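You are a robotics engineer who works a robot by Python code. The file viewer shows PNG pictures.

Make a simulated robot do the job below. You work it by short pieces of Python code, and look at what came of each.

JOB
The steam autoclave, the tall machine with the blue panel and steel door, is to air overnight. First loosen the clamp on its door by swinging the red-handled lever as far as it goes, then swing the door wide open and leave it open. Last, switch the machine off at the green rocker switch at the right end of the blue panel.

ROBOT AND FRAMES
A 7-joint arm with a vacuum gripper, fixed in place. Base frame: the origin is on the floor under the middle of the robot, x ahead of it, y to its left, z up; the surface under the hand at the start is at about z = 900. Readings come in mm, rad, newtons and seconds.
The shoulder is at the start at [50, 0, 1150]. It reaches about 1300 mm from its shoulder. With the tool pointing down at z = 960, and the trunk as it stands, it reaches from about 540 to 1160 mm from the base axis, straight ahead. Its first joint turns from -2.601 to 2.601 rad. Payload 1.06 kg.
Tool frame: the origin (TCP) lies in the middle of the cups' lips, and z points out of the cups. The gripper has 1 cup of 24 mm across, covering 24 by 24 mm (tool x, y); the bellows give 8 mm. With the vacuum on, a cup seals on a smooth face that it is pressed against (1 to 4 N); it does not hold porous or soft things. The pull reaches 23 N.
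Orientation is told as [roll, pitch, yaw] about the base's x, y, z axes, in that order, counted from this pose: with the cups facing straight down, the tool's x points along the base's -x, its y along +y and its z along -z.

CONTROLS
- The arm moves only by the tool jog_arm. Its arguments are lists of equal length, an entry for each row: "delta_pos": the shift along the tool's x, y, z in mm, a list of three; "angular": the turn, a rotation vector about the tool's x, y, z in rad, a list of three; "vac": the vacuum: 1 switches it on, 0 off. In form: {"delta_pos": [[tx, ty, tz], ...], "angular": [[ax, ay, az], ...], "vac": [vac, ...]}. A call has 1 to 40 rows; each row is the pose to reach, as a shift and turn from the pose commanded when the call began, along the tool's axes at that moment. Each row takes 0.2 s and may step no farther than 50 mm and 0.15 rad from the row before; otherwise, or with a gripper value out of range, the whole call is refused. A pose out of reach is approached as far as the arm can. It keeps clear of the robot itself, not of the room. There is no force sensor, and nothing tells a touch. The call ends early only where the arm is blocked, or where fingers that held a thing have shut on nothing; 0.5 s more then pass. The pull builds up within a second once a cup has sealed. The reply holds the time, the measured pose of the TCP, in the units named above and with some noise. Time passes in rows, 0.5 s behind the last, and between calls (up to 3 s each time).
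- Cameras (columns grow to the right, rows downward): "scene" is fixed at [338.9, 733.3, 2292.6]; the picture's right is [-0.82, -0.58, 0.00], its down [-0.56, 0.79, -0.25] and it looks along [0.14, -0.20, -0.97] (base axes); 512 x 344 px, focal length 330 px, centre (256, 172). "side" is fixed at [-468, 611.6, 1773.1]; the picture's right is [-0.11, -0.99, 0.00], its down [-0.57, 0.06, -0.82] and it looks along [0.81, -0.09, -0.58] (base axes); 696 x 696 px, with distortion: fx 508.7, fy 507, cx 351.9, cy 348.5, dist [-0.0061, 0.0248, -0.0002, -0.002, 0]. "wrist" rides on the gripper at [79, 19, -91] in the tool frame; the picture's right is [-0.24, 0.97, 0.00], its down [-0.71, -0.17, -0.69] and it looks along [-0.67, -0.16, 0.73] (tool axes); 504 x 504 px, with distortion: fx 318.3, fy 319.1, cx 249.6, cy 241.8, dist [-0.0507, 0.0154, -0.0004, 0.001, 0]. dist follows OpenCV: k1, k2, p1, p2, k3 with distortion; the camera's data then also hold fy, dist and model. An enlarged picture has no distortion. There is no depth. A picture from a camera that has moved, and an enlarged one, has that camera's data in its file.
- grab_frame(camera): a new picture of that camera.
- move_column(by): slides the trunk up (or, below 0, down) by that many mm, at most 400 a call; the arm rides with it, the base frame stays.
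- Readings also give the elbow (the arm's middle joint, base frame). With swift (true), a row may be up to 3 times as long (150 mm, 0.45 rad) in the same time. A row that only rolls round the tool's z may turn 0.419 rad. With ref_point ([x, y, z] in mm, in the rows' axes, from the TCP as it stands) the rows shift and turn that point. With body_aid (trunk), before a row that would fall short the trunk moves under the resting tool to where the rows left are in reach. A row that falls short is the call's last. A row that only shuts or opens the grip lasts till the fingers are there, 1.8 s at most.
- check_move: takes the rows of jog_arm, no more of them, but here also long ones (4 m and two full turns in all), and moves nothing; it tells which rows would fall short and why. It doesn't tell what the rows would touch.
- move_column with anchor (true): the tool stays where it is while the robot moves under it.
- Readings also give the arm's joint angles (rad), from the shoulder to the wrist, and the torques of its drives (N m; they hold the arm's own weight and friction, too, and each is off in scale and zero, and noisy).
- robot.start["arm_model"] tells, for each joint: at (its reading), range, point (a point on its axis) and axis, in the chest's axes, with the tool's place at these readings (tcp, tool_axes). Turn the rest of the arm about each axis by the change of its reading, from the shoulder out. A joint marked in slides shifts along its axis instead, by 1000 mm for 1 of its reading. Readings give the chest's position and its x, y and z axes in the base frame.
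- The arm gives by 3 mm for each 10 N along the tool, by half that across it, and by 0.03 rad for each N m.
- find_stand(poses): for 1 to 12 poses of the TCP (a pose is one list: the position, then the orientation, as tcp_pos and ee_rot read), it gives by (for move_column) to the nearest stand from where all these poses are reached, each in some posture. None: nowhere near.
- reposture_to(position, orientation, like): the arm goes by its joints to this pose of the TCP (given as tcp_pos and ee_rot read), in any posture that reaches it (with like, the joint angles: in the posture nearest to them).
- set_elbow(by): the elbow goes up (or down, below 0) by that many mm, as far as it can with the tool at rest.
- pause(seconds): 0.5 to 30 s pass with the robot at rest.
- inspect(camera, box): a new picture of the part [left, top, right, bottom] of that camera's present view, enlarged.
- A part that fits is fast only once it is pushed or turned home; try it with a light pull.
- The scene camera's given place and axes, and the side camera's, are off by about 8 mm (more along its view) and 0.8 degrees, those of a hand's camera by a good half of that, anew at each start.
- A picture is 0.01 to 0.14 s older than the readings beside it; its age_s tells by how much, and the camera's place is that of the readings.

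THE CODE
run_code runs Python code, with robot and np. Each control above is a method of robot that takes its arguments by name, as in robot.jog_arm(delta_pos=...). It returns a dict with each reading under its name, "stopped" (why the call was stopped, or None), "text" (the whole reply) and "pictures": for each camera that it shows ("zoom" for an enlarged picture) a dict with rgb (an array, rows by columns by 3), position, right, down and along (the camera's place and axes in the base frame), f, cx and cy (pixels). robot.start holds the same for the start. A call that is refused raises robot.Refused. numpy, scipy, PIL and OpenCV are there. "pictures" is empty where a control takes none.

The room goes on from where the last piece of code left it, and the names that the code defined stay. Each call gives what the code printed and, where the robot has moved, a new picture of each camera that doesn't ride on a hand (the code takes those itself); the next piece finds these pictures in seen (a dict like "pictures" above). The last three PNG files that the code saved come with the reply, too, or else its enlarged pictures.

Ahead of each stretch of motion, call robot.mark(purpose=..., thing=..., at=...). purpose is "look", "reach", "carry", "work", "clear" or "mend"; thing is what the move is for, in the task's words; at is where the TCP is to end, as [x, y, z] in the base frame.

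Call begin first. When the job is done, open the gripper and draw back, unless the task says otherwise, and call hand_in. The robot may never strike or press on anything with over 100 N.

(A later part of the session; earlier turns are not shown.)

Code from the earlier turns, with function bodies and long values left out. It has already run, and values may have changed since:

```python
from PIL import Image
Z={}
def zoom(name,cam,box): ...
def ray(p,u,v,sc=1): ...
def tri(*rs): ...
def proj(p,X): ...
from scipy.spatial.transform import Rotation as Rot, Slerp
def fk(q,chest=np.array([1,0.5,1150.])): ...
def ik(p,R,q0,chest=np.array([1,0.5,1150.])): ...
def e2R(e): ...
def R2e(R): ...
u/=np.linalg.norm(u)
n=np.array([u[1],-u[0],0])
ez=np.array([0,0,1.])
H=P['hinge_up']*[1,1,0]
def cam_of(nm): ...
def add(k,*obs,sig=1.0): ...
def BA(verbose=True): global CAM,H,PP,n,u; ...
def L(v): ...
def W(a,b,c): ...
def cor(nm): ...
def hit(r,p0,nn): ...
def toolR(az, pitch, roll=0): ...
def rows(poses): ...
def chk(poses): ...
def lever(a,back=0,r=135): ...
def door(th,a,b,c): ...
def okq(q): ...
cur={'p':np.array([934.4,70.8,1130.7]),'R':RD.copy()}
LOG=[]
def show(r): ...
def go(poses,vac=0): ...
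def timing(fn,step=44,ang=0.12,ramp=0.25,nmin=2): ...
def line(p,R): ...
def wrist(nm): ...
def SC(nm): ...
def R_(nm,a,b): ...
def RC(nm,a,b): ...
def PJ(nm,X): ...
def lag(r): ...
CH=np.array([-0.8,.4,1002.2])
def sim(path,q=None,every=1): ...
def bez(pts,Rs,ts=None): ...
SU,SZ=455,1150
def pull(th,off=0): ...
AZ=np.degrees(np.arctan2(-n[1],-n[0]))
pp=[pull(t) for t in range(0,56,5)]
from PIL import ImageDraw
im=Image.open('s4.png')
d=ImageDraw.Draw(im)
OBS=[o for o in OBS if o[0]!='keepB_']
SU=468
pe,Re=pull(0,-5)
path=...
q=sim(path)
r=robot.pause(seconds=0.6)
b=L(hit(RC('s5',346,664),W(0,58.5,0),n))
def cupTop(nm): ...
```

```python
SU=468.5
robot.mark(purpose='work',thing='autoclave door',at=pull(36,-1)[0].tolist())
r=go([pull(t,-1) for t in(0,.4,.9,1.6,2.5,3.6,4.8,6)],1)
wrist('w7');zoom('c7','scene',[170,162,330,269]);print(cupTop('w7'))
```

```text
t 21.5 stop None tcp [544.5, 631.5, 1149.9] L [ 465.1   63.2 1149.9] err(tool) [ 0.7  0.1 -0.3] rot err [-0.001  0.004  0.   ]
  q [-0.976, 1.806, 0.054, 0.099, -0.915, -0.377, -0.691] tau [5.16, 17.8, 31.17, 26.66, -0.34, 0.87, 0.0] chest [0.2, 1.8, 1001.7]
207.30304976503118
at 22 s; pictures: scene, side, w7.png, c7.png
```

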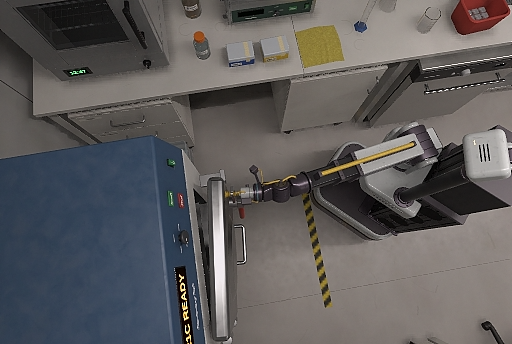

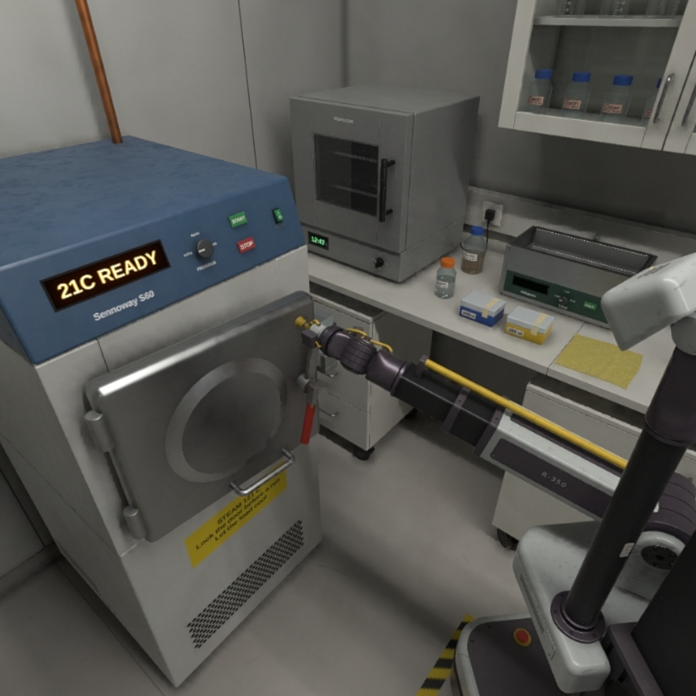

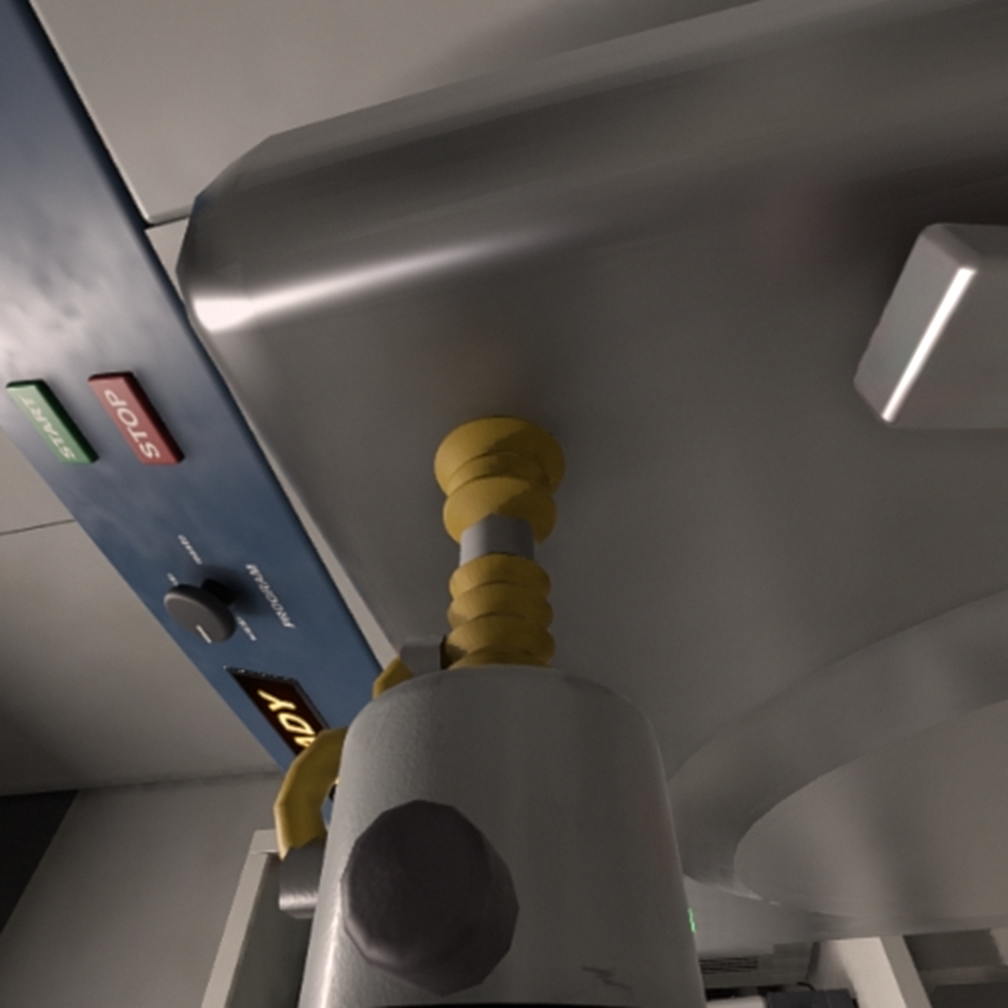

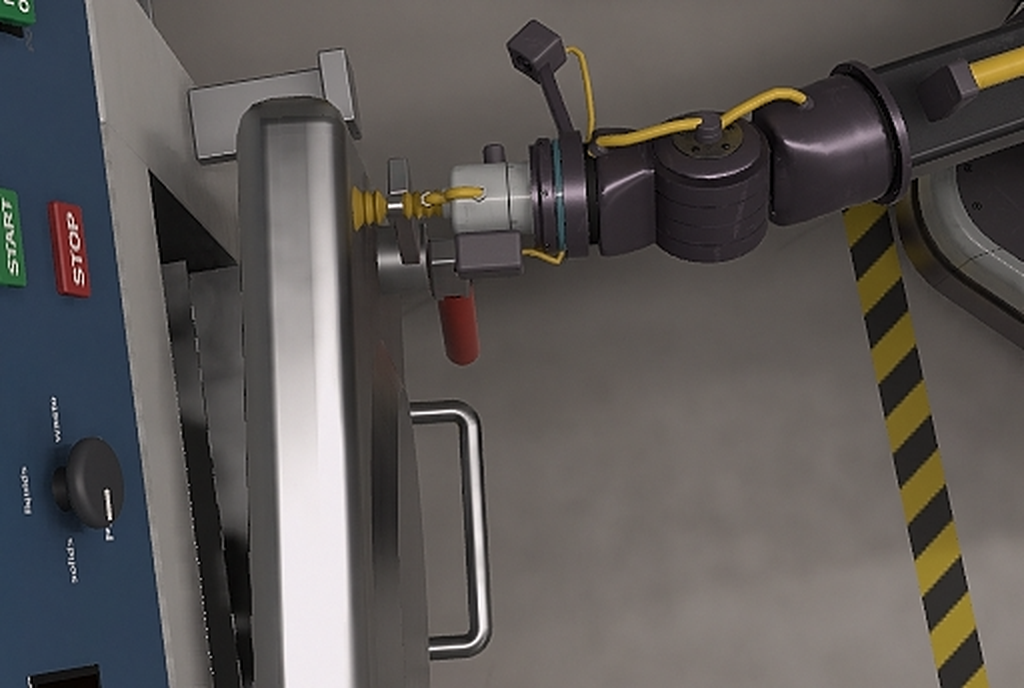

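```python
path=timing(lambda t:pull(6+32*t,-1),step=20,ramp=.3);print(len(path))
robot.mark(purpose='work',thing='autoclave door',at=path[-1][0].tolist())
r=go(path,1)
wrist('w8');zoom('c8','scene',[160,160,420,344]);zoom('s8','side',[70,270,400,600])
```

```text
19
t 25.8 stop None tcp [304.6, 538.5, 1149.8] L [ 360.5  298.3 1149.8] err(tool) [-0.8  0.2  0.9] rot err [0.001 0.    0.001]
  q [-1.449, 1.848, 0.009, 0.051, -1.504, -1.333, -0.283] tau [10.32, 12.99, 11.44, 8.97, -0.73, -0.39, 0.14] chest [0.4, 1.8, 1001.7]
at 26 s; pictures: scene, side, w8.png, c8.png, s8.png
```

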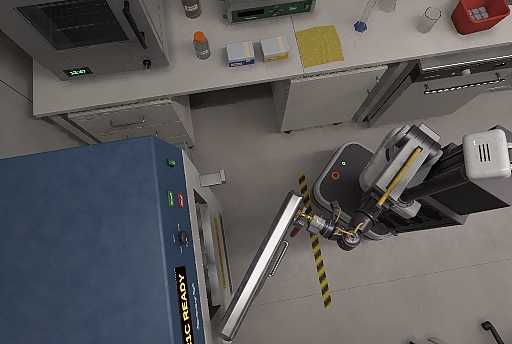

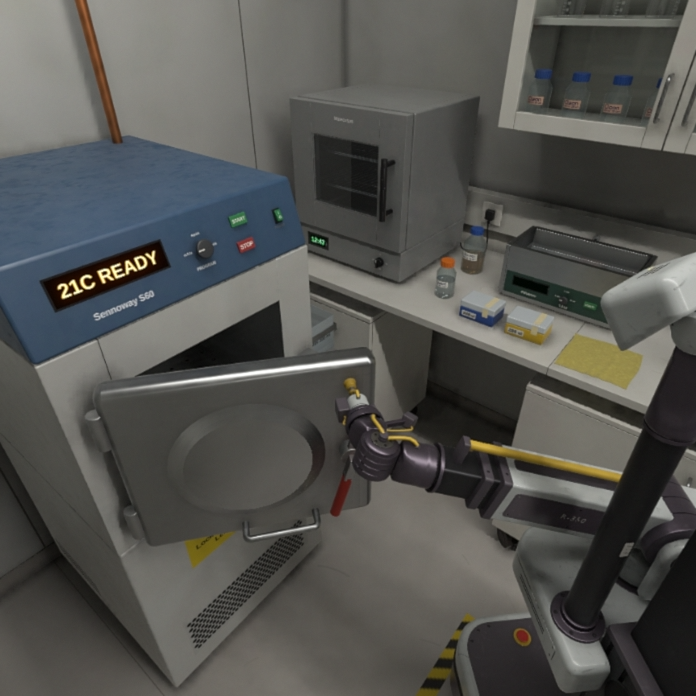

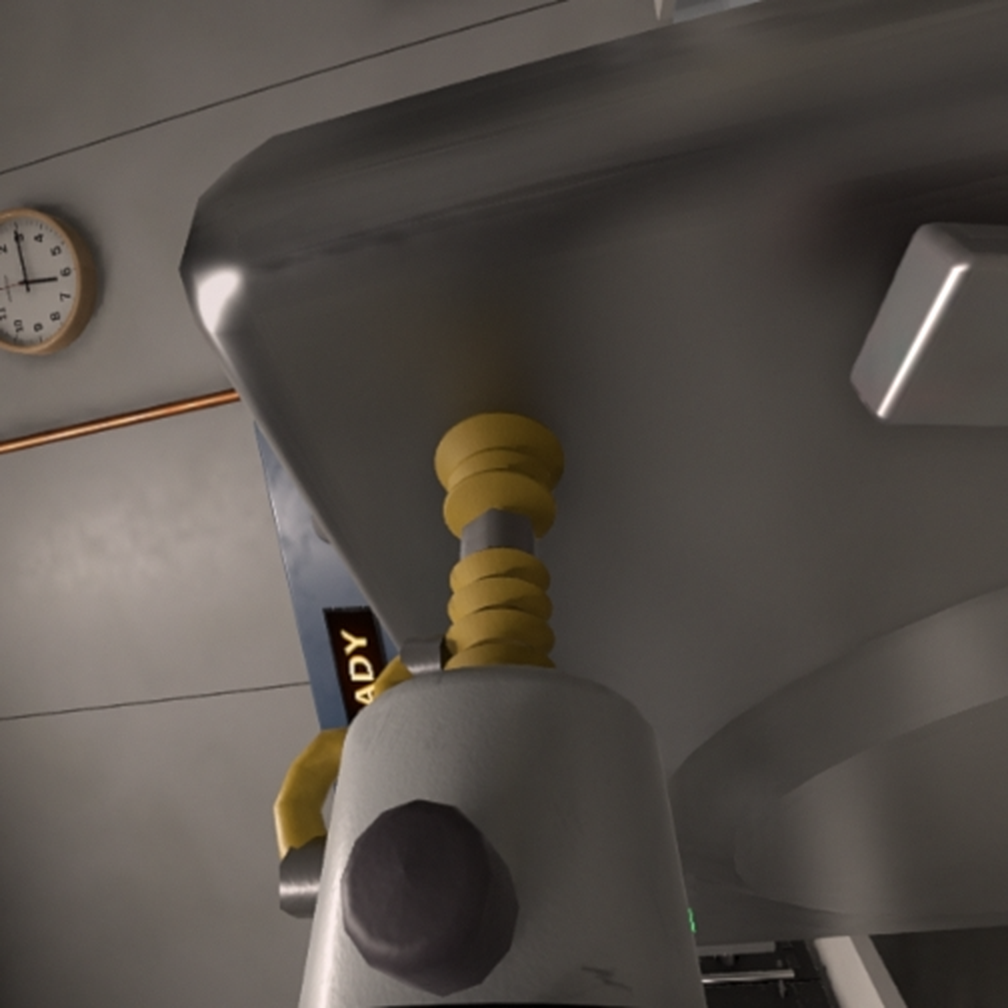

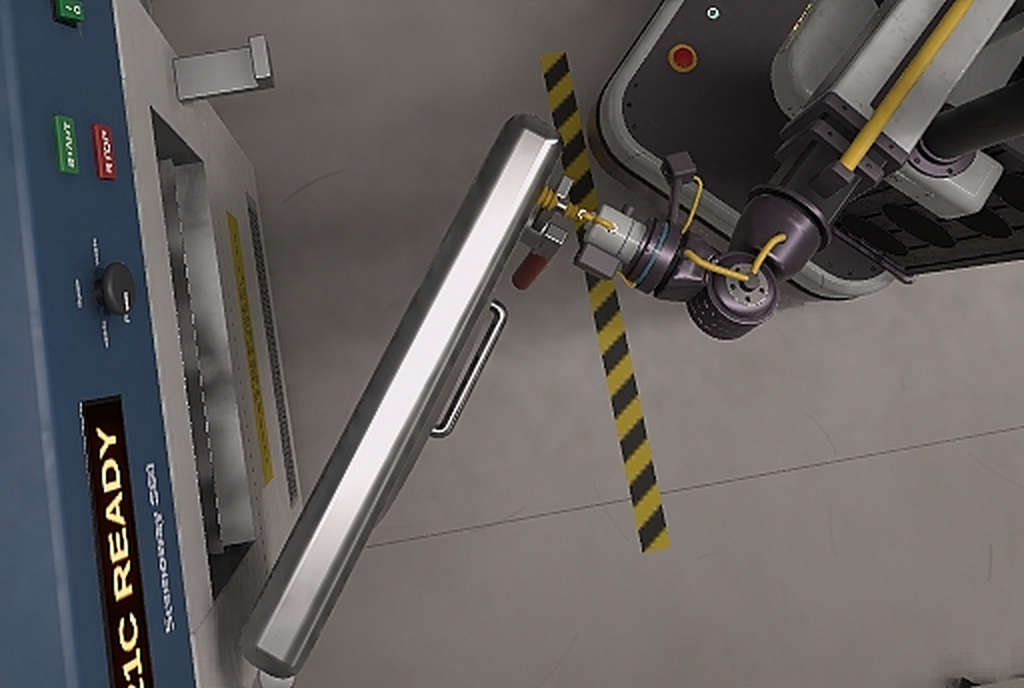

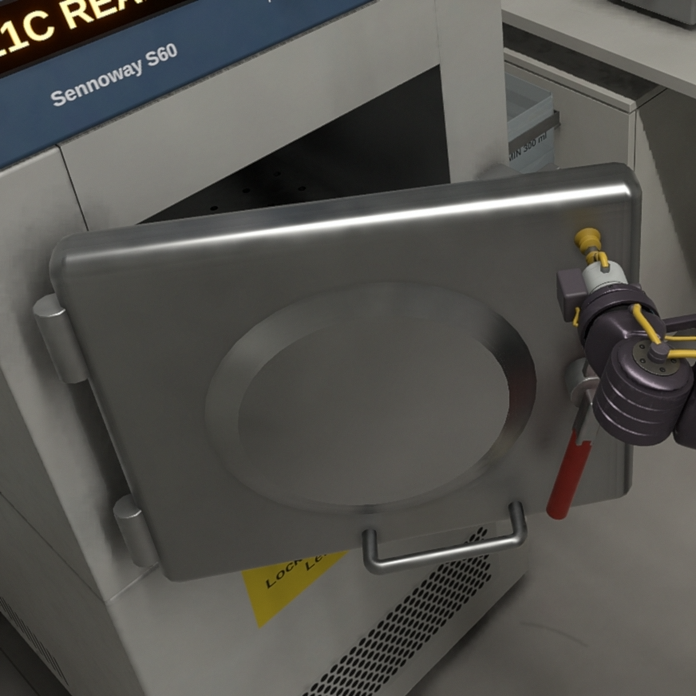

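```python
SPH=[([0,0,-4],12),([0,0,-25],10),([0,-5,-45],16),([0,0,-75],27),([0,-28,-65],14),([0,0,-115],40),([0,0,-150],44),([0,0,-193],55),([79,19,-91],24),([55,12,-105],12),([-35,0,-80],28)]
def DL(th,p):
    Rr=Rot.from_rotvec(ez*np.radians(th)).as_matrix();v=Rr@(p-H);return np.array([v@u,v@n,v[2]])
def dbox(x,lo,hi): return np.linalg.norm(np.maximum(0,np.maximum(np.array(lo)-x,x-np.array(hi))))
def clear(p,R,th,skip=0):
    w=p-193*R[:,2];S=CH+[50,0,0];d=(S-w)/np.linalg.norm(S-w)
    sp=[(p+R@np.array(c),rr) for c,rr in SPH]+[(w+d*k,50 if k<120 else 80) for k in range(50,400,50)]
    ds=[min(dbox(DL(th,c),[15,-30,760],[511,0,1200])-15,dbox(DL(th,c),[410,15,810],[512,72,1000]),dbox(DL(th,c),[455,28,980],[512,44,1098]),dbox(L(c),[-70,-700,0],[615,-47,1260]),dbox(L(c),[548,-47,940],[596,64,1002]))-rr for c,rr in sp][skip:]
    return round(min(ds)),int(np.argmin(ds))+skip
from scipy.interpolate import PchipInterpolator as PC
RP=toolR(135,-22,60)
def push(th,off=0):
    dn=door(th,0,1,0)-H;c=RP[:,2]@dn
    return door(th,478,-45-12*np.sqrt(1-c*c)-off,1160),RP
pts=[cur['p'],door(38,468,95,1150),door(38,590,70,1215),door(38,640,-20,1230),door(38,570,-125,1195),door(38,490,-115,1165),push(38,14)[0]]
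B=bez(pts,[RP,RP])
ang=PC([0,.04,.25,.5,.75,1],[[AZ-38,0,-90],[AZ-38,0,-90],[32,-30,-52],[78,-47,0],[120,-33,42],[135,-22,60]])
fn=lambda t:(B(t)[0],toolR(*ang(t)))
path=timing(fn,step=32,ang=.13,ramp=.2);print(len(path))
q=sim(path);print([(DL(38,p).round().tolist(),clear(p,R,38)) for p,R in path])
pp=[push(t) for t in range(40,131,10)];sim(pp,q);print([clear(*push(t),t,2) for t in range(40,131,10)]);chk(path+pp)
```

```text
27
0 [ 359.  302. 1150.] wrist [ 240.  454. 1150.] [-1.454  1.849  0.008  0.05  -1.503 -1.338 -0.287]
1 [ 354.  309. 1151.] wrist [ 236.  461. 1151.] [-1.469  1.852  0.006  0.048 -1.507 -1.353 -0.288]
2 [ 350.  323. 1153.] wrist [ 233.  476. 1156.] [-1.491  1.867  0.002  0.044 -1.494 -1.371 -0.291]
3 [ 351.  332. 1157.] wrist [ 239.  489. 1169.] [-1.5    1.899 -0.002  0.04  -1.429 -1.367 -0.281]
4 [ 353.  340. 1160.] wrist [ 249.  501. 1185.] [-1.499  1.939 -0.007  0.035 -1.34  -1.356 -0.269]
5 [ 357.  347. 1164.] wrist [ 264.  511. 1204.] [-1.489  1.987 -0.011  0.031 -1.226 -1.345 -0.259]
6 [ 362.  353. 1168.] wrist [ 281.  519. 1223.] [-1.471  2.036 -0.015  0.027 -1.105 -1.34  -0.255]
7 [ 369.  358. 1172.] wrist [ 300.  524. 1242.] [-1.444  2.084 -0.017  0.025 -0.977 -1.341 -0.255]
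8 [ 376.  362. 1176.] wrist [ 321.  527. 1259.] [-1.407  2.132 -0.019  0.023 -0.842 -1.349 -0.259]
9 [ 386.  365. 1181.] wrist [ 346.  528. 1276.] [-1.358  2.179 -0.021  0.021 -0.698 -1.359 -0.267]
10 [ 399.  368. 1186.] wrist [ 376.  528. 1292.] [-1.291  2.223 -0.022  0.02  -0.539 -1.368 -0.284]
11 [ 412.  368. 1191.] wrist [ 406.  523. 1306.] [-1.212  2.258 -0.022  0.02  -0.369 -1.39  -0.308]
12 [ 425.  366. 1195.] wrist [ 438.  513. 1319.] [-1.124  2.282 -0.019  0.023 -0.193 -1.424 -0.335]
13 [ 438.  361. 1199.] wrist [ 469.  499. 1330.] [-1.032  2.293 -0.013  0.029 -0.019 -1.47  -0.359]
14 [ 451.  353. 1201.] wrist [ 500.  480. 1339.] [-0.942  2.289 -0.006  0.036  0.148 -1.522 -0.379]
15 [ 464.  342. 1202.] wrist [ 531.  456. 1343.] [-0.858  2.27   0.004  0.046  0.306 -1.572 -0.394]
16 [ 475.  326. 1202.] wrist [ 560.  429. 1341.] [-0.785  2.237  0.013  0.055  0.46  -1.602 -0.405]
17 [ 481.  311. 1199.] wrist [ 586.  402. 1334.] [-0.729  2.196  0.022  0.064  0.605 -1.624 -0.414]
18 [ 484.  296. 1196.] wrist [ 606.  374. 1323.] [-0.69   2.152  0.031  0.073  0.737 -1.647 -0.416]
19 [ 484.  281. 1192.] wrist [ 622.  345. 1310.] [-0.666  2.106  0.041  0.083  0.856 -1.676 -0.408]
20 [ 480.  265. 1186.] wrist [ 632.  314. 1295.] [-0.656  2.059  0.051  0.093  0.96  -1.707 -0.387]
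21 [ 470.  248. 1178.] wrist [ 632.  281. 1277.] [-0.663  2.011  0.062  0.104  1.048 -1.732 -0.348]
22 [ 456.  237. 1171.] wrist [ 625.  256. 1262.] [-0.679  1.974  0.069  0.111  1.113 -1.753 -0.306]
23 [ 442.  233. 1165.] wrist [ 616.  242. 1249.] [-0.696  1.949  0.073  0.115  1.163 -1.765 -0.267]
24 [ 429.  235. 1162.] wrist [ 606.  238. 1239.] [-0.713  1.933  0.073  0.115  1.2   -1.765 -0.235]
25 [ 421.  238. 1160.] wrist [ 600.  239. 1234.] [-0.722  1.927  0.071  0.113  1.221 -1.758 -0.218]
26 [ 419.  240. 1160.] wrist [ 598.  241. 1232.] [-0.725  1.925  0.07   0.112  1.227 -1.754 -0.213]
[([469.0, 17.0, 1150.0], (-6, 0)), ([470.0, 26.0, 1151.0], (3, 0)), ([475.0, 38.0, 1153.0], (15, 0)), ([481.0, 46.0, 1157.0], (23, 0)), ([488.0, 51.0, 1160.0], (27, 0)), ([495.0, 53.0, 1164.0], (30, 0)), ([503.0, 55.0, 1168.0], (32, 0)), ([511.0, 55.0, 1172.0], (31, 0)), ([519.0, 54.0, 1176.0], (31, 0)), ([529.0, 50.0, 1181.0], (30, 0)), ([541.0, 44.0, 1186.0], (30, 0)), ([551.0, 36.0, 1191.0], (30, 0)), ([560.0, 27.0, 1195.0], (32, 0)), ([567.0, 15.0, 1199.0], (34, 0)), ([573.0, 1.0, 1201.0], (38, 0)), ([576.0, -17.0, 1202.0], (41, 0)), ([575.0, -35.0, 1202.0], (40, 0)), ([571.0, -51.0, 1199.0], (39, 0)), ([564.0, -65.0, 1196.0], (39, 0)), ([554.0, -76.0, 1192.0], (39, 0)), ([542.0, -86.0, 1186.0], (40, 0)), ([523.0, -94.0, 1178.0], (40, 0)), ([505.0, -94.0, 1171.0], (39, 0)), ([492.0, -89.0, 1165.0], (34, 0)), ([483.0, -79.0, 1162.0], (24, 0)), ([479.0, -72.0, 1160.0], (17, 0)), ([478.0, -69.0, 1160.0], (14, 0))]
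0 [ 401.  265. 1160.] wrist [ 580.  266. 1232.] [-0.752  1.94   0.058  0.1    1.221 -1.735 -0.19 ]
1 [ 348.  332. 1160.] wrist [ 527.  332. 1232.] [-0.848  1.981  0.027  0.069  1.194 -1.667 -0.12 ]
2 [ 284.  388. 1160.] wrist [ 463.  388. 1232.] [-0.988  2.016  0.006  0.048  1.139 -1.564 -0.037]
3 [ 211.  432. 1160.] wrist [ 390.  432. 1232.] [-1.163  2.034 -0.004  0.038  1.056 -1.432  0.051]
4 [ 132.  462. 1160.] wrist [ 311.  463. 1232.] [-1.345  2.027 -0.     0.042  0.957 -1.29   0.134]
5 [  49.  478. 1160.] wrist [ 228.  479. 1232.] [-1.502  1.998  0.016  0.058  0.867 -1.161  0.202]
6 [ -34.  479. 1160.] wrist [ 145.  480. 1232.] [-1.616  1.959  0.043  0.085  0.801 -1.057  0.248]
7 [-116.  467. 1160.] wrist [  63.  467. 1232.] [-1.689  1.919  0.075  0.117  0.763 -0.981  0.272]
8 [-194.  440. 1160.] wrist [ -15.  441. 1232.] [-1.728  1.884  0.112  0.154  0.748 -0.929  0.275]
9 [-266.  401. 1160.] wrist [ -87.  401. 1232.] [-1.742  1.853  0.152  0.194  0.753 -0.898  0.261]
[(23, 2), (27, 2), (30, 2), (31, 2), (32, 2), (32, 2), (31, 2), (30, 2), (23, 10), (13, 10)]
would fall short: row 9, 10, 11, 12 (row 9: joint 3, 4 at its end (1 is at the shoulder); short by 6.0 mm and 0.07 rad; another posture of the arm reaches the last pose; with body_aid the robot looks for a place from which the rows are in reach)
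at 26 s; pictures: scene, side
```

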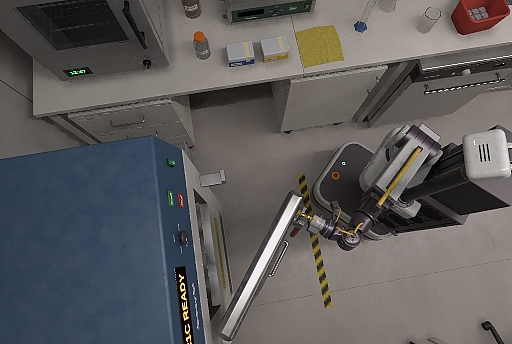

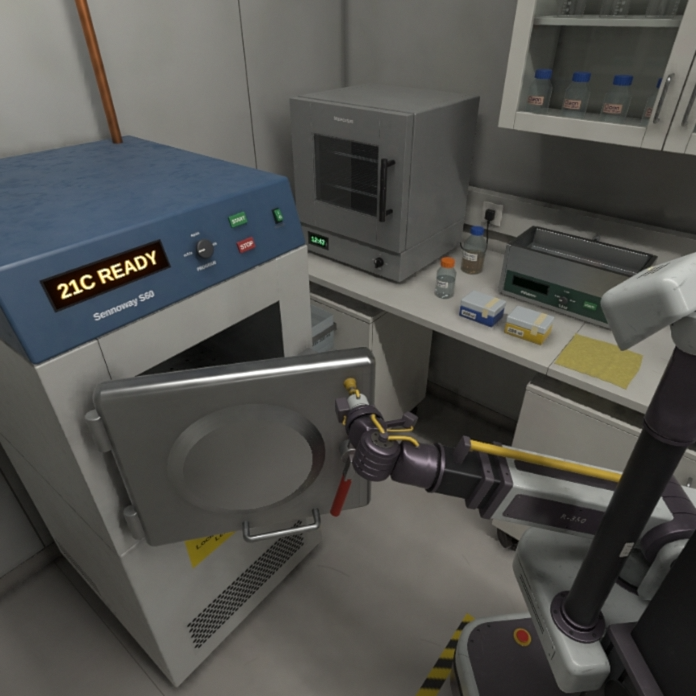

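```python
pts=[cur['p'],door(38,466,90,1165),door(38,565,65,1255),door(38,630,-20,1250),door(38,570,-125,1195),door(38,490,-115,1165),push(38,16)[0]]
B=bez(pts,[RP,RP])
ang=PC([0,.03,.25,.5,.75,1],[[AZ-38,0,-90],[AZ-38,0,-90],[27,-37,-55],[78,-53,0],[121,-36,42],[135,-22,60]])
path=timing(fn,step=32,ang=.14,ramp=.2);print(len(path))
q=sim(path,every=3);print([clear(p,R,38)[0] for p,R in path]);c=chk(path)
if c['text'].startswith('every'):
    robot.mark(purpose='reach',thing='autoclave door, inner face',at=path[-1][0].tolist())
    r=go([(cur['p'],cur['R'])]*2+path,0)
    wrist('w9');zoom('c9','scene',[160,130,420,314])
```

```text
25
0 [ 359.  302. 1151.] wrist [ 240.  454. 1151.] [-1.454  1.851  0.008  0.05  -1.503 -1.338 -0.288]
3 [ 350.  329. 1166.] wrist [ 238.  485. 1187.] [-1.496  1.929  0.002  0.044 -1.38  -1.385 -0.307]
6 [ 361.  348. 1184.] wrist [ 278.  504. 1261.] [-1.456  2.089  0.     0.042 -1.007 -1.445 -0.31 ]
9 [ 389.  359. 1205.] wrist [ 350.  503. 1327.] [-1.318  2.236  0.002  0.044 -0.587 -1.531 -0.291]
12 [ 432.  352. 1220.] wrist [ 454.  476. 1366.] [-1.054  2.311  0.009  0.051 -0.056 -1.604 -0.332]
15 [ 473.  314. 1215.] wrist [ 558.  400. 1365.] [-0.789  2.238  0.032  0.074  0.461 -1.703 -0.387]
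18 [ 479.  267. 1194.] wrist [ 622.  315. 1315.] [-0.673  2.089  0.055  0.097  0.883 -1.743 -0.391]
21 [ 444.  232. 1166.] wrist [ 616.  241. 1254.] [-0.697  1.955  0.075  0.117  1.141 -1.777 -0.273]
24 [ 420.  238. 1160.] wrist [ 599.  239. 1232.] [-0.723  1.925  0.071  0.113  1.227 -1.756 -0.214]
[-6, 3, 14, 21, 25, 28, 28, 28, 25, 23, 22, 24, 28, 33, 36, 35, 35, 36, 38, 40, 40, 36, 27, 19, 16]
every row is in reach
t 31.9 stop None tcp [389.3, 538.4, 1159.5] L [ 420.6  238.7 1159.5] err(tool) [ 0.5 -0.4 -0.1] rot err [-0.002  0.006  0.001]
  q [-0.724, 1.923, 0.075, 0.108, 1.225, -1.759, -0.215] tau [0.08, 18.15, 12.87, 8.3, 0.62, 0.23, 0.18] chest [0.3, 1.6, 1001.7]
at 32 s; pictures: scene, side, w9.png, c9.png
```

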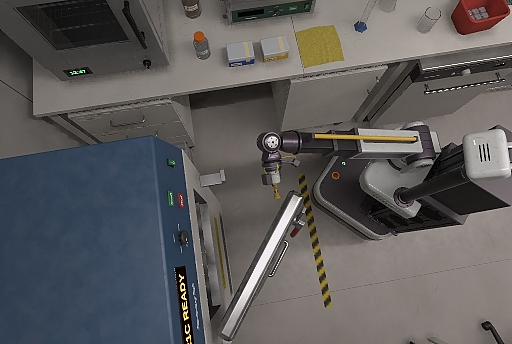

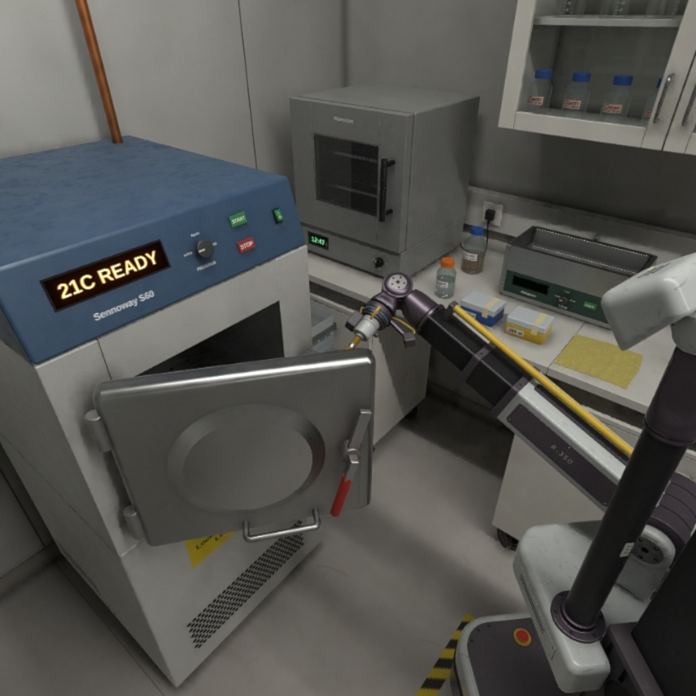

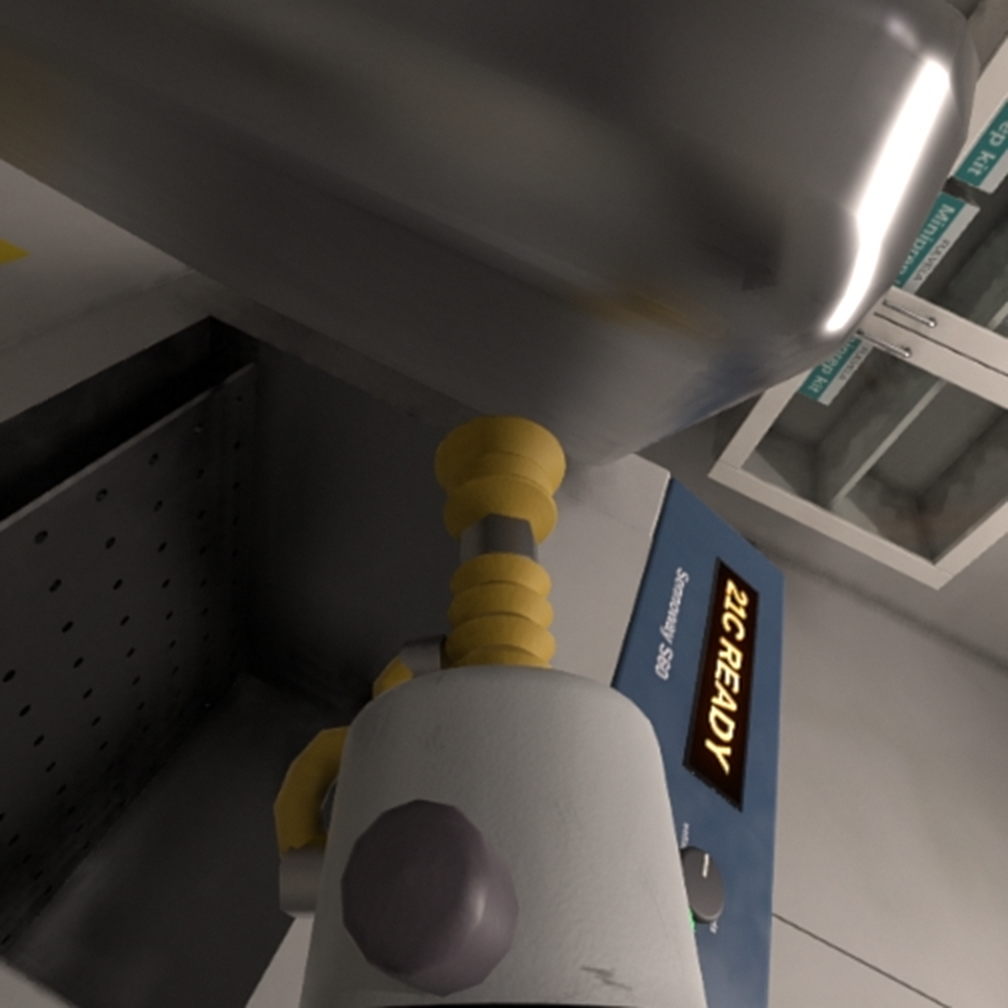

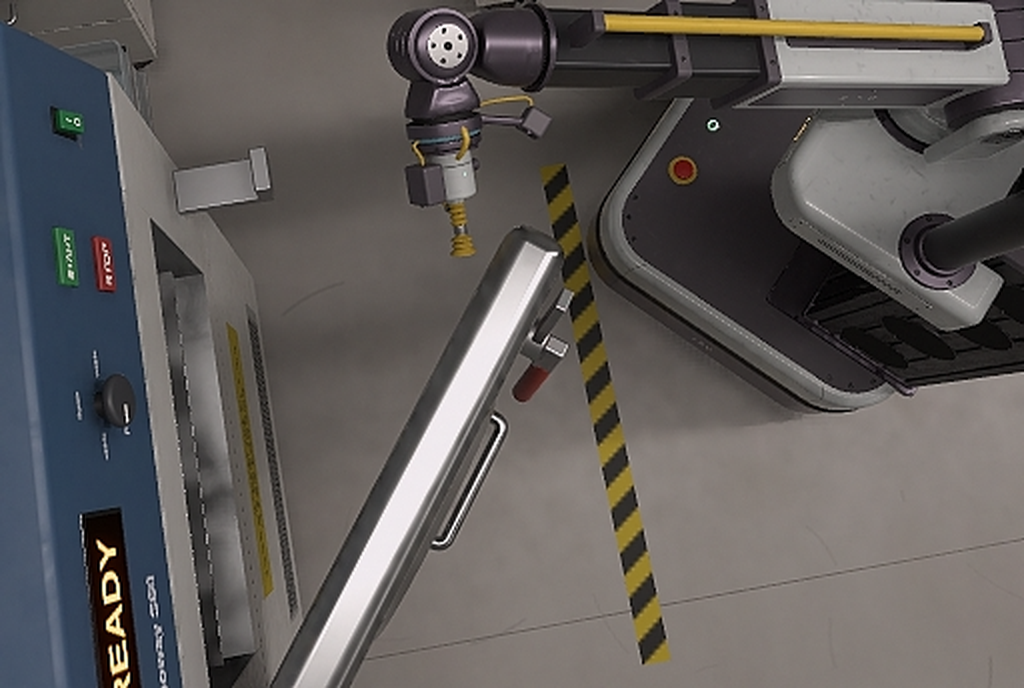

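```python
path=timing(lambda t:push(36.1+(86-36.1)*t),step=22,ramp=.25);print(len(path));c=chk(path)
if c['text'].startswith('every'):
    robot.mark(purpose='work',thing='autoclave door',at=path[-1][0].tolist())
    r=go(path,0)
    wrist('w10');zoom('c10','scene',[190,160,450,344]);print(cupTop('w10'))
```

```text
26
every row is in reach
t 37.4 stop None tcp [-14.6, 609.8, 1158.3] L [  83.8  472.7 1158.3] err(tool) [ 0.4 -2.  -0.3] rot err [-0.     0.003 -0.   ]
  q [-1.442, 2.011, 0.016, 0.044, 0.904, -1.213, 0.173] tau [-1.88, 13.57, 15.75, 10.95, 0.94, 0.42, -0.02] chest [0.5, 1.5, 1001.7]
211.03324163066932
at 37 s; pictures: scene, side, w10.png, c10.png
```

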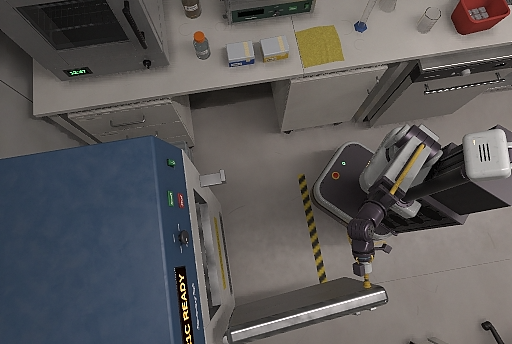

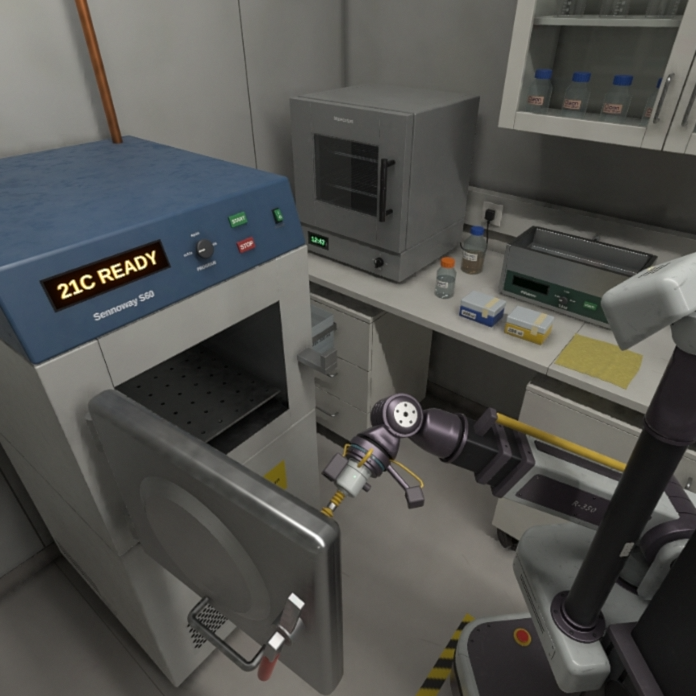

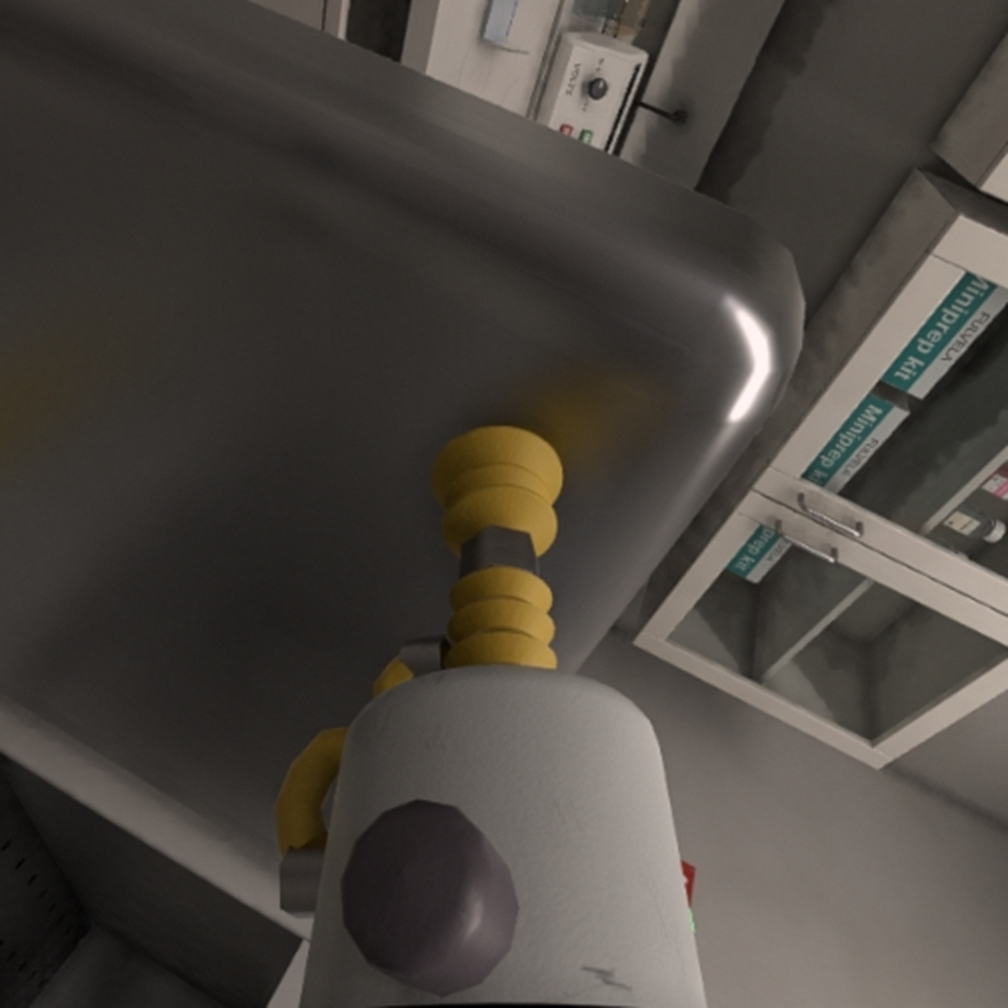

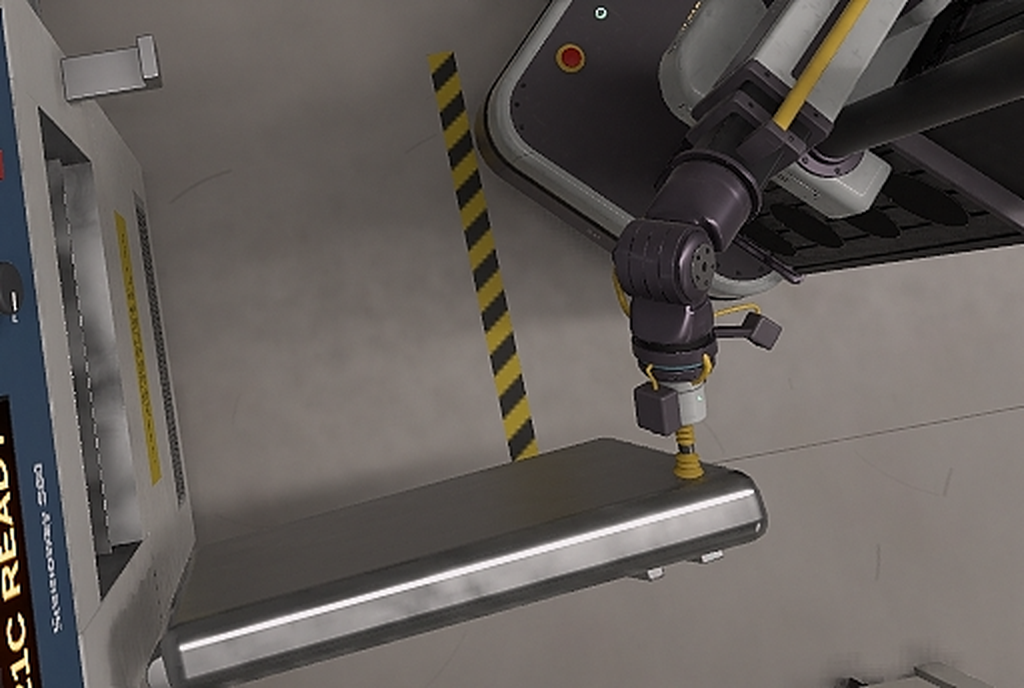

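```python
cab,e=tri(RC('w9',711,474),RC('w10',634,640));print('cabinet',cab,e,'bench pt',hit(RC('w10',540,60),900*ez,ez),hit(RC('w10',405,40),900*ez,ez))
bp=hit(RC('w10',405,40),900*ez,ez)
if np.linalg.norm((cab-H)[:2])>750 and np.linalg.norm((bp-H)[:2])>650:
    TH=86
    robot.mark(purpose='work',thing='autoclave door',at=push(106)[0].tolist())
    while TH<105:
        r=go([push(TH+1.25),push(TH+2.5)],0);TH+=2.5
        Z['w11']=robot.grab_frame(camera='wrist')['pictures']['wrist'];ct=cupTop('w11');print(TH,ct)
        if r['stopped'] or lag(r)>2 or ct>218: break
    wrist('w11')
```

```text
cabinet [  70.886 1850.787 1442.867] [2.5, 2.5] bench pt [-557.446 1226.416  900.   ] [-313.004  939.733  900.   ]
at 37 s; pictures: none, as the robot has not moved
```

```python
for px in [(634,640),(760,485),(930,262)]: print(hit(RC('w10',*px),1443*ez,ez))
zoom('sW','wrist',[100,0,380,140]);zoom('c11','scene',[380,256,512,344])
print(Z['w10']['position'])
```

```text
[  71.627 1864.535 1443.   ]
[-253.64  1502.168 1443.   ]
[-525.563 1235.546 1443.   ]
[  -2.   489.8 1172. ]
at 37 s; pictures: sW.png, c11.png
```

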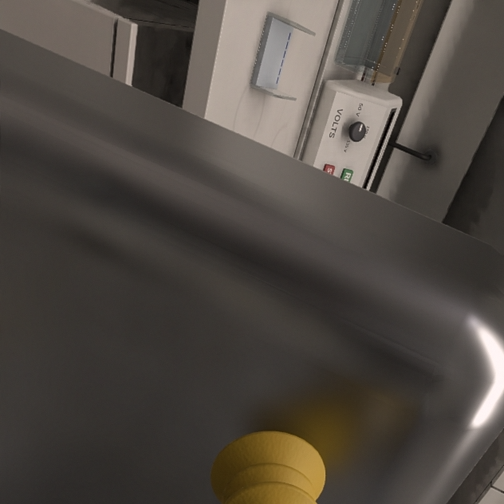

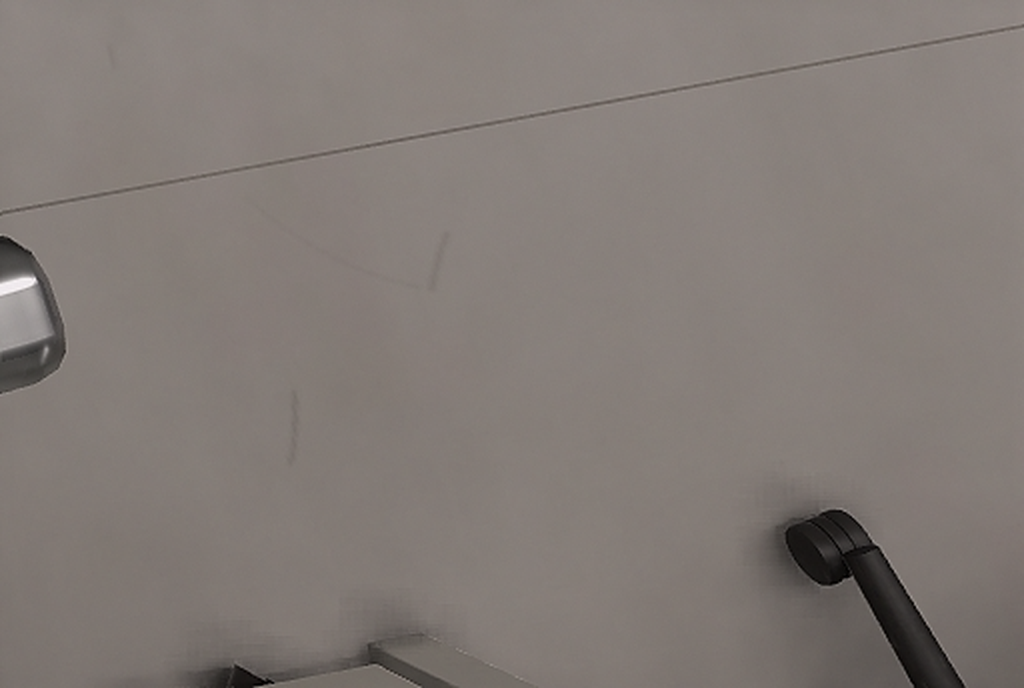

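```python
for px in [(226,0),(204,118)]:
    for zz in(880,900,920): print(zz,L(hit(ray(Z['sW'],*px),zz*ez,ez)).round())
print('leg',L(hit(RC('c11',370,645),0*ez,ez)).round(),L(hit(RC('c11',424,634),0*ez,ez)).round())
print('wall cab',L(cab).round())
print('bench z',tri(RC('cG',376,585),RC('s0',461,304)))
for th in(90,95,100,105,110,115,120):
    print(th,[L(door(th,*a)).round()[0] for a in[(526,15,0),(435,71,0),(475,71,0),(390,65,0)]])
zoom('sF','side',[0,396,300,696])
```

```text
880 [-455.  510.  880.]
900 [-412.  513.  900.]
920 [-369.  516.  920.]
880 [-454.  411.  880.]
900 [-411.  421.  900.]
920 [-367.  430.  920.]
leg [-454. 1120.    0.] [-453. 1166.    0.]
wall cab [-730. -468. 1443.]
bench z (array([938.1  , 108.085, 942.515]), [1.6, 1.6])
90 [np.float64(-15.0), np.float64(-71.0), np.float64(-71.0), np.float64(-65.0)]
95 [np.float64(-61.0), np.float64(-109.0), np.float64(-112.0), np.float64(-99.0)]
100 [np.float64(-106.0), np.float64(-145.0), np.float64(-152.0), np.float64(-132.0)]
105 [np.float64(-151.0), np.float64(-181.0), np.float64(-192.0), np.float64(-164.0)]
110 [np.float64(-194.0), np.float64(-215.0), np.float64(-229.0), np.float64(-194.0)]
115 [np.float64(-236.0), np.float64(-248.0), np.float64(-265.0), np.float64(-224.0)]
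120 [np.float64(-276.0), np.float64(-279.0), np.float64(-299.0), np.float64(-251.0)]
at 37 s; pictures: sF.png
```

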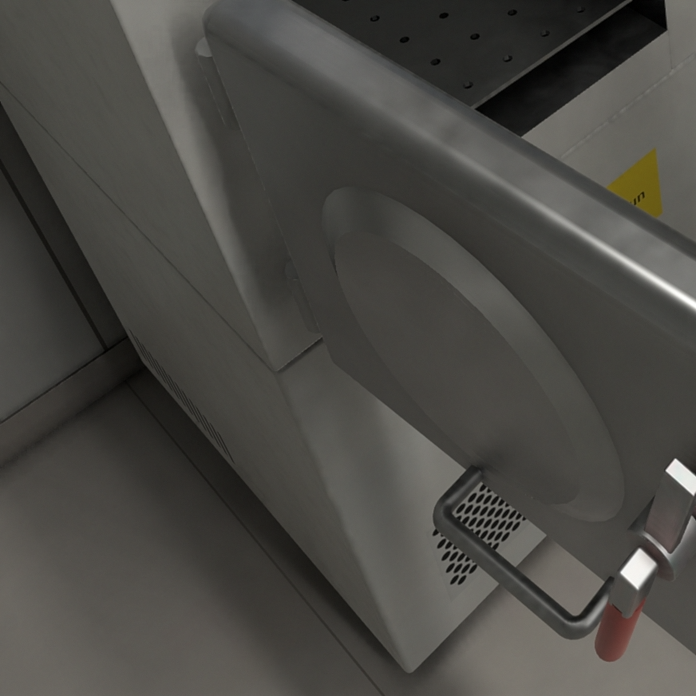

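```python
TH=86
robot.mark(purpose='work',thing='autoclave door',at=push(106)[0].tolist())
while TH<105:
    r=go([push(TH+1.25),push(TH+2.5)],0);TH+=2.5
    Z['w11']=robot.grab_frame(camera='wrist')['pictures']['wrist'];ct=cupTop('w11');print(TH,ct)
    if r['stopped'] or lag(r)>2 or ct>218: break
g=wrist('w11')
```

```text
t 39.0 stop None tcp [-30.4, 623.1, 1160.4] L [  63.2  474.4 1160.4] err(tool) [-1.8 -1.1 -1.2] rot err [ 0.001  0.004 -0.001]
  q [-1.478, 2.004, 0.021, 0.049, 0.881, -1.183, 0.19] tau [0.58, 13.64, 14.79, 9.2, 0.54, 0.44, 0.12] chest [0.3, 1.5, 1001.7]
88.5 205.57567133984134
t 39.8 stop None tcp [-48.2, 635.7, 1160.1] L [  41.7  478.  1160.1] err(tool) [-0.7 -0.5 -0.5] rot err [-0.001  0.004 -0.002]
  q [-1.515, 1.995, 0.026, 0.054, 0.86, -1.154, 0.206] tau [-0.61, 14.32, 14.86, 9.53, 0.42, 0.49, 0.08] chest [0.3, 1.5, 1001.7]
91.0 206.29187592656083
t 40.7 stop None tcp [-64.3, 649.6, 1160.8] L [  20.4  479.5 1160.8] err(tool) [-0.9  0.3 -0.5] rot err [-0.001  0.004 -0.002]
  q [-1.546, 1.986, 0.031, 0.059, 0.841, -1.126, 0.22] tau [-0.75, 15.26, 13.87, 9.19, 0.34, 0.59, 0.2] chest [0.2, 1.5, 1001.7]
93.5 206.49177434879493
t 41.7 stop None tcp [-80.3, 662.5, 1160.1] L [   0.   481.6 1160.1] err(tool) [ 1.   0.4 -0.6] rot err [ 0.002  0.004 -0.001]
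  q [-1.576, 1.977, 0.038, 0.066, 0.824, -1.1, 0.232] tau [0.25, 14.61, 13.74, 8.48, 0.49, 0.48, 0.14] chest [0.2, 1.6, 1001.7]
96.0 206.38621855158837
t 42.5 stop None tcp [-95.4, 678.6, 1159.9] L [ -22.1  480.8 1159.9] err(tool) [0.5 0.5 0.6] rot err [ 0.002  0.004 -0.001]
  q [-1.602, 1.965, 0.045, 0.073, 0.81, -1.075, 0.241] tau [-1.15, 15.47, 14.23, 9.04, 0.39, 0.7, 0.05] chest [0.3, 1.5, 1001.7]
98.5 207.70916797320044
t 43.4 stop None tcp [-107.5, 694.9, 1159.5] L [ -42.1  477.8 1159.5] err(tool) [-0.6 -0.9  0.2] rot err [-0.     0.003 -0.   ]
  q [-1.623, 1.957, 0.054, 0.08, 0.798, -1.052, 0.25] tau [-0.13, 14.83, 13.37, 9.2, 0.46, 0.45, 0.12] chest [0.3, 1.5, 1001.7]
101.0 206.41678212123574
t 44.2 stop None tcp [-119.4, 711.1, 1160.8] L [ -62.   474.7 1160.8] err(tool) [-1.8 -0.5 -1. ] rot err [-0.     0.005 -0.001]
  q [-1.644, 1.946, 0.061, 0.089, 0.787, -1.031, 0.255] tau [-0.73, 16.44, 13.29, 8.57, 0.36, 0.45, -0.02] chest [0.3, 1.6, 1001.7]
103.5 206.58324912335914
t 45.0 stop None tcp [-131.6, 726.5, 1160.7] L [ -81.5  472.3 1160.7] err(tool) [-0.9 -0.5 -1.9] rot err [-0.001  0.003 -0.001]
  q [-1.662, 1.937, 0.07, 0.096, 0.777, -1.014, 0.264] tau [-0.85, 17.48, 16.01, 11.46, 0.57, 1.03, 0.01] chest [0.3, -0.6, 1002.3]
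106.0 213.35416322090455
at 45 s; pictures: scene, side, w11.png
```

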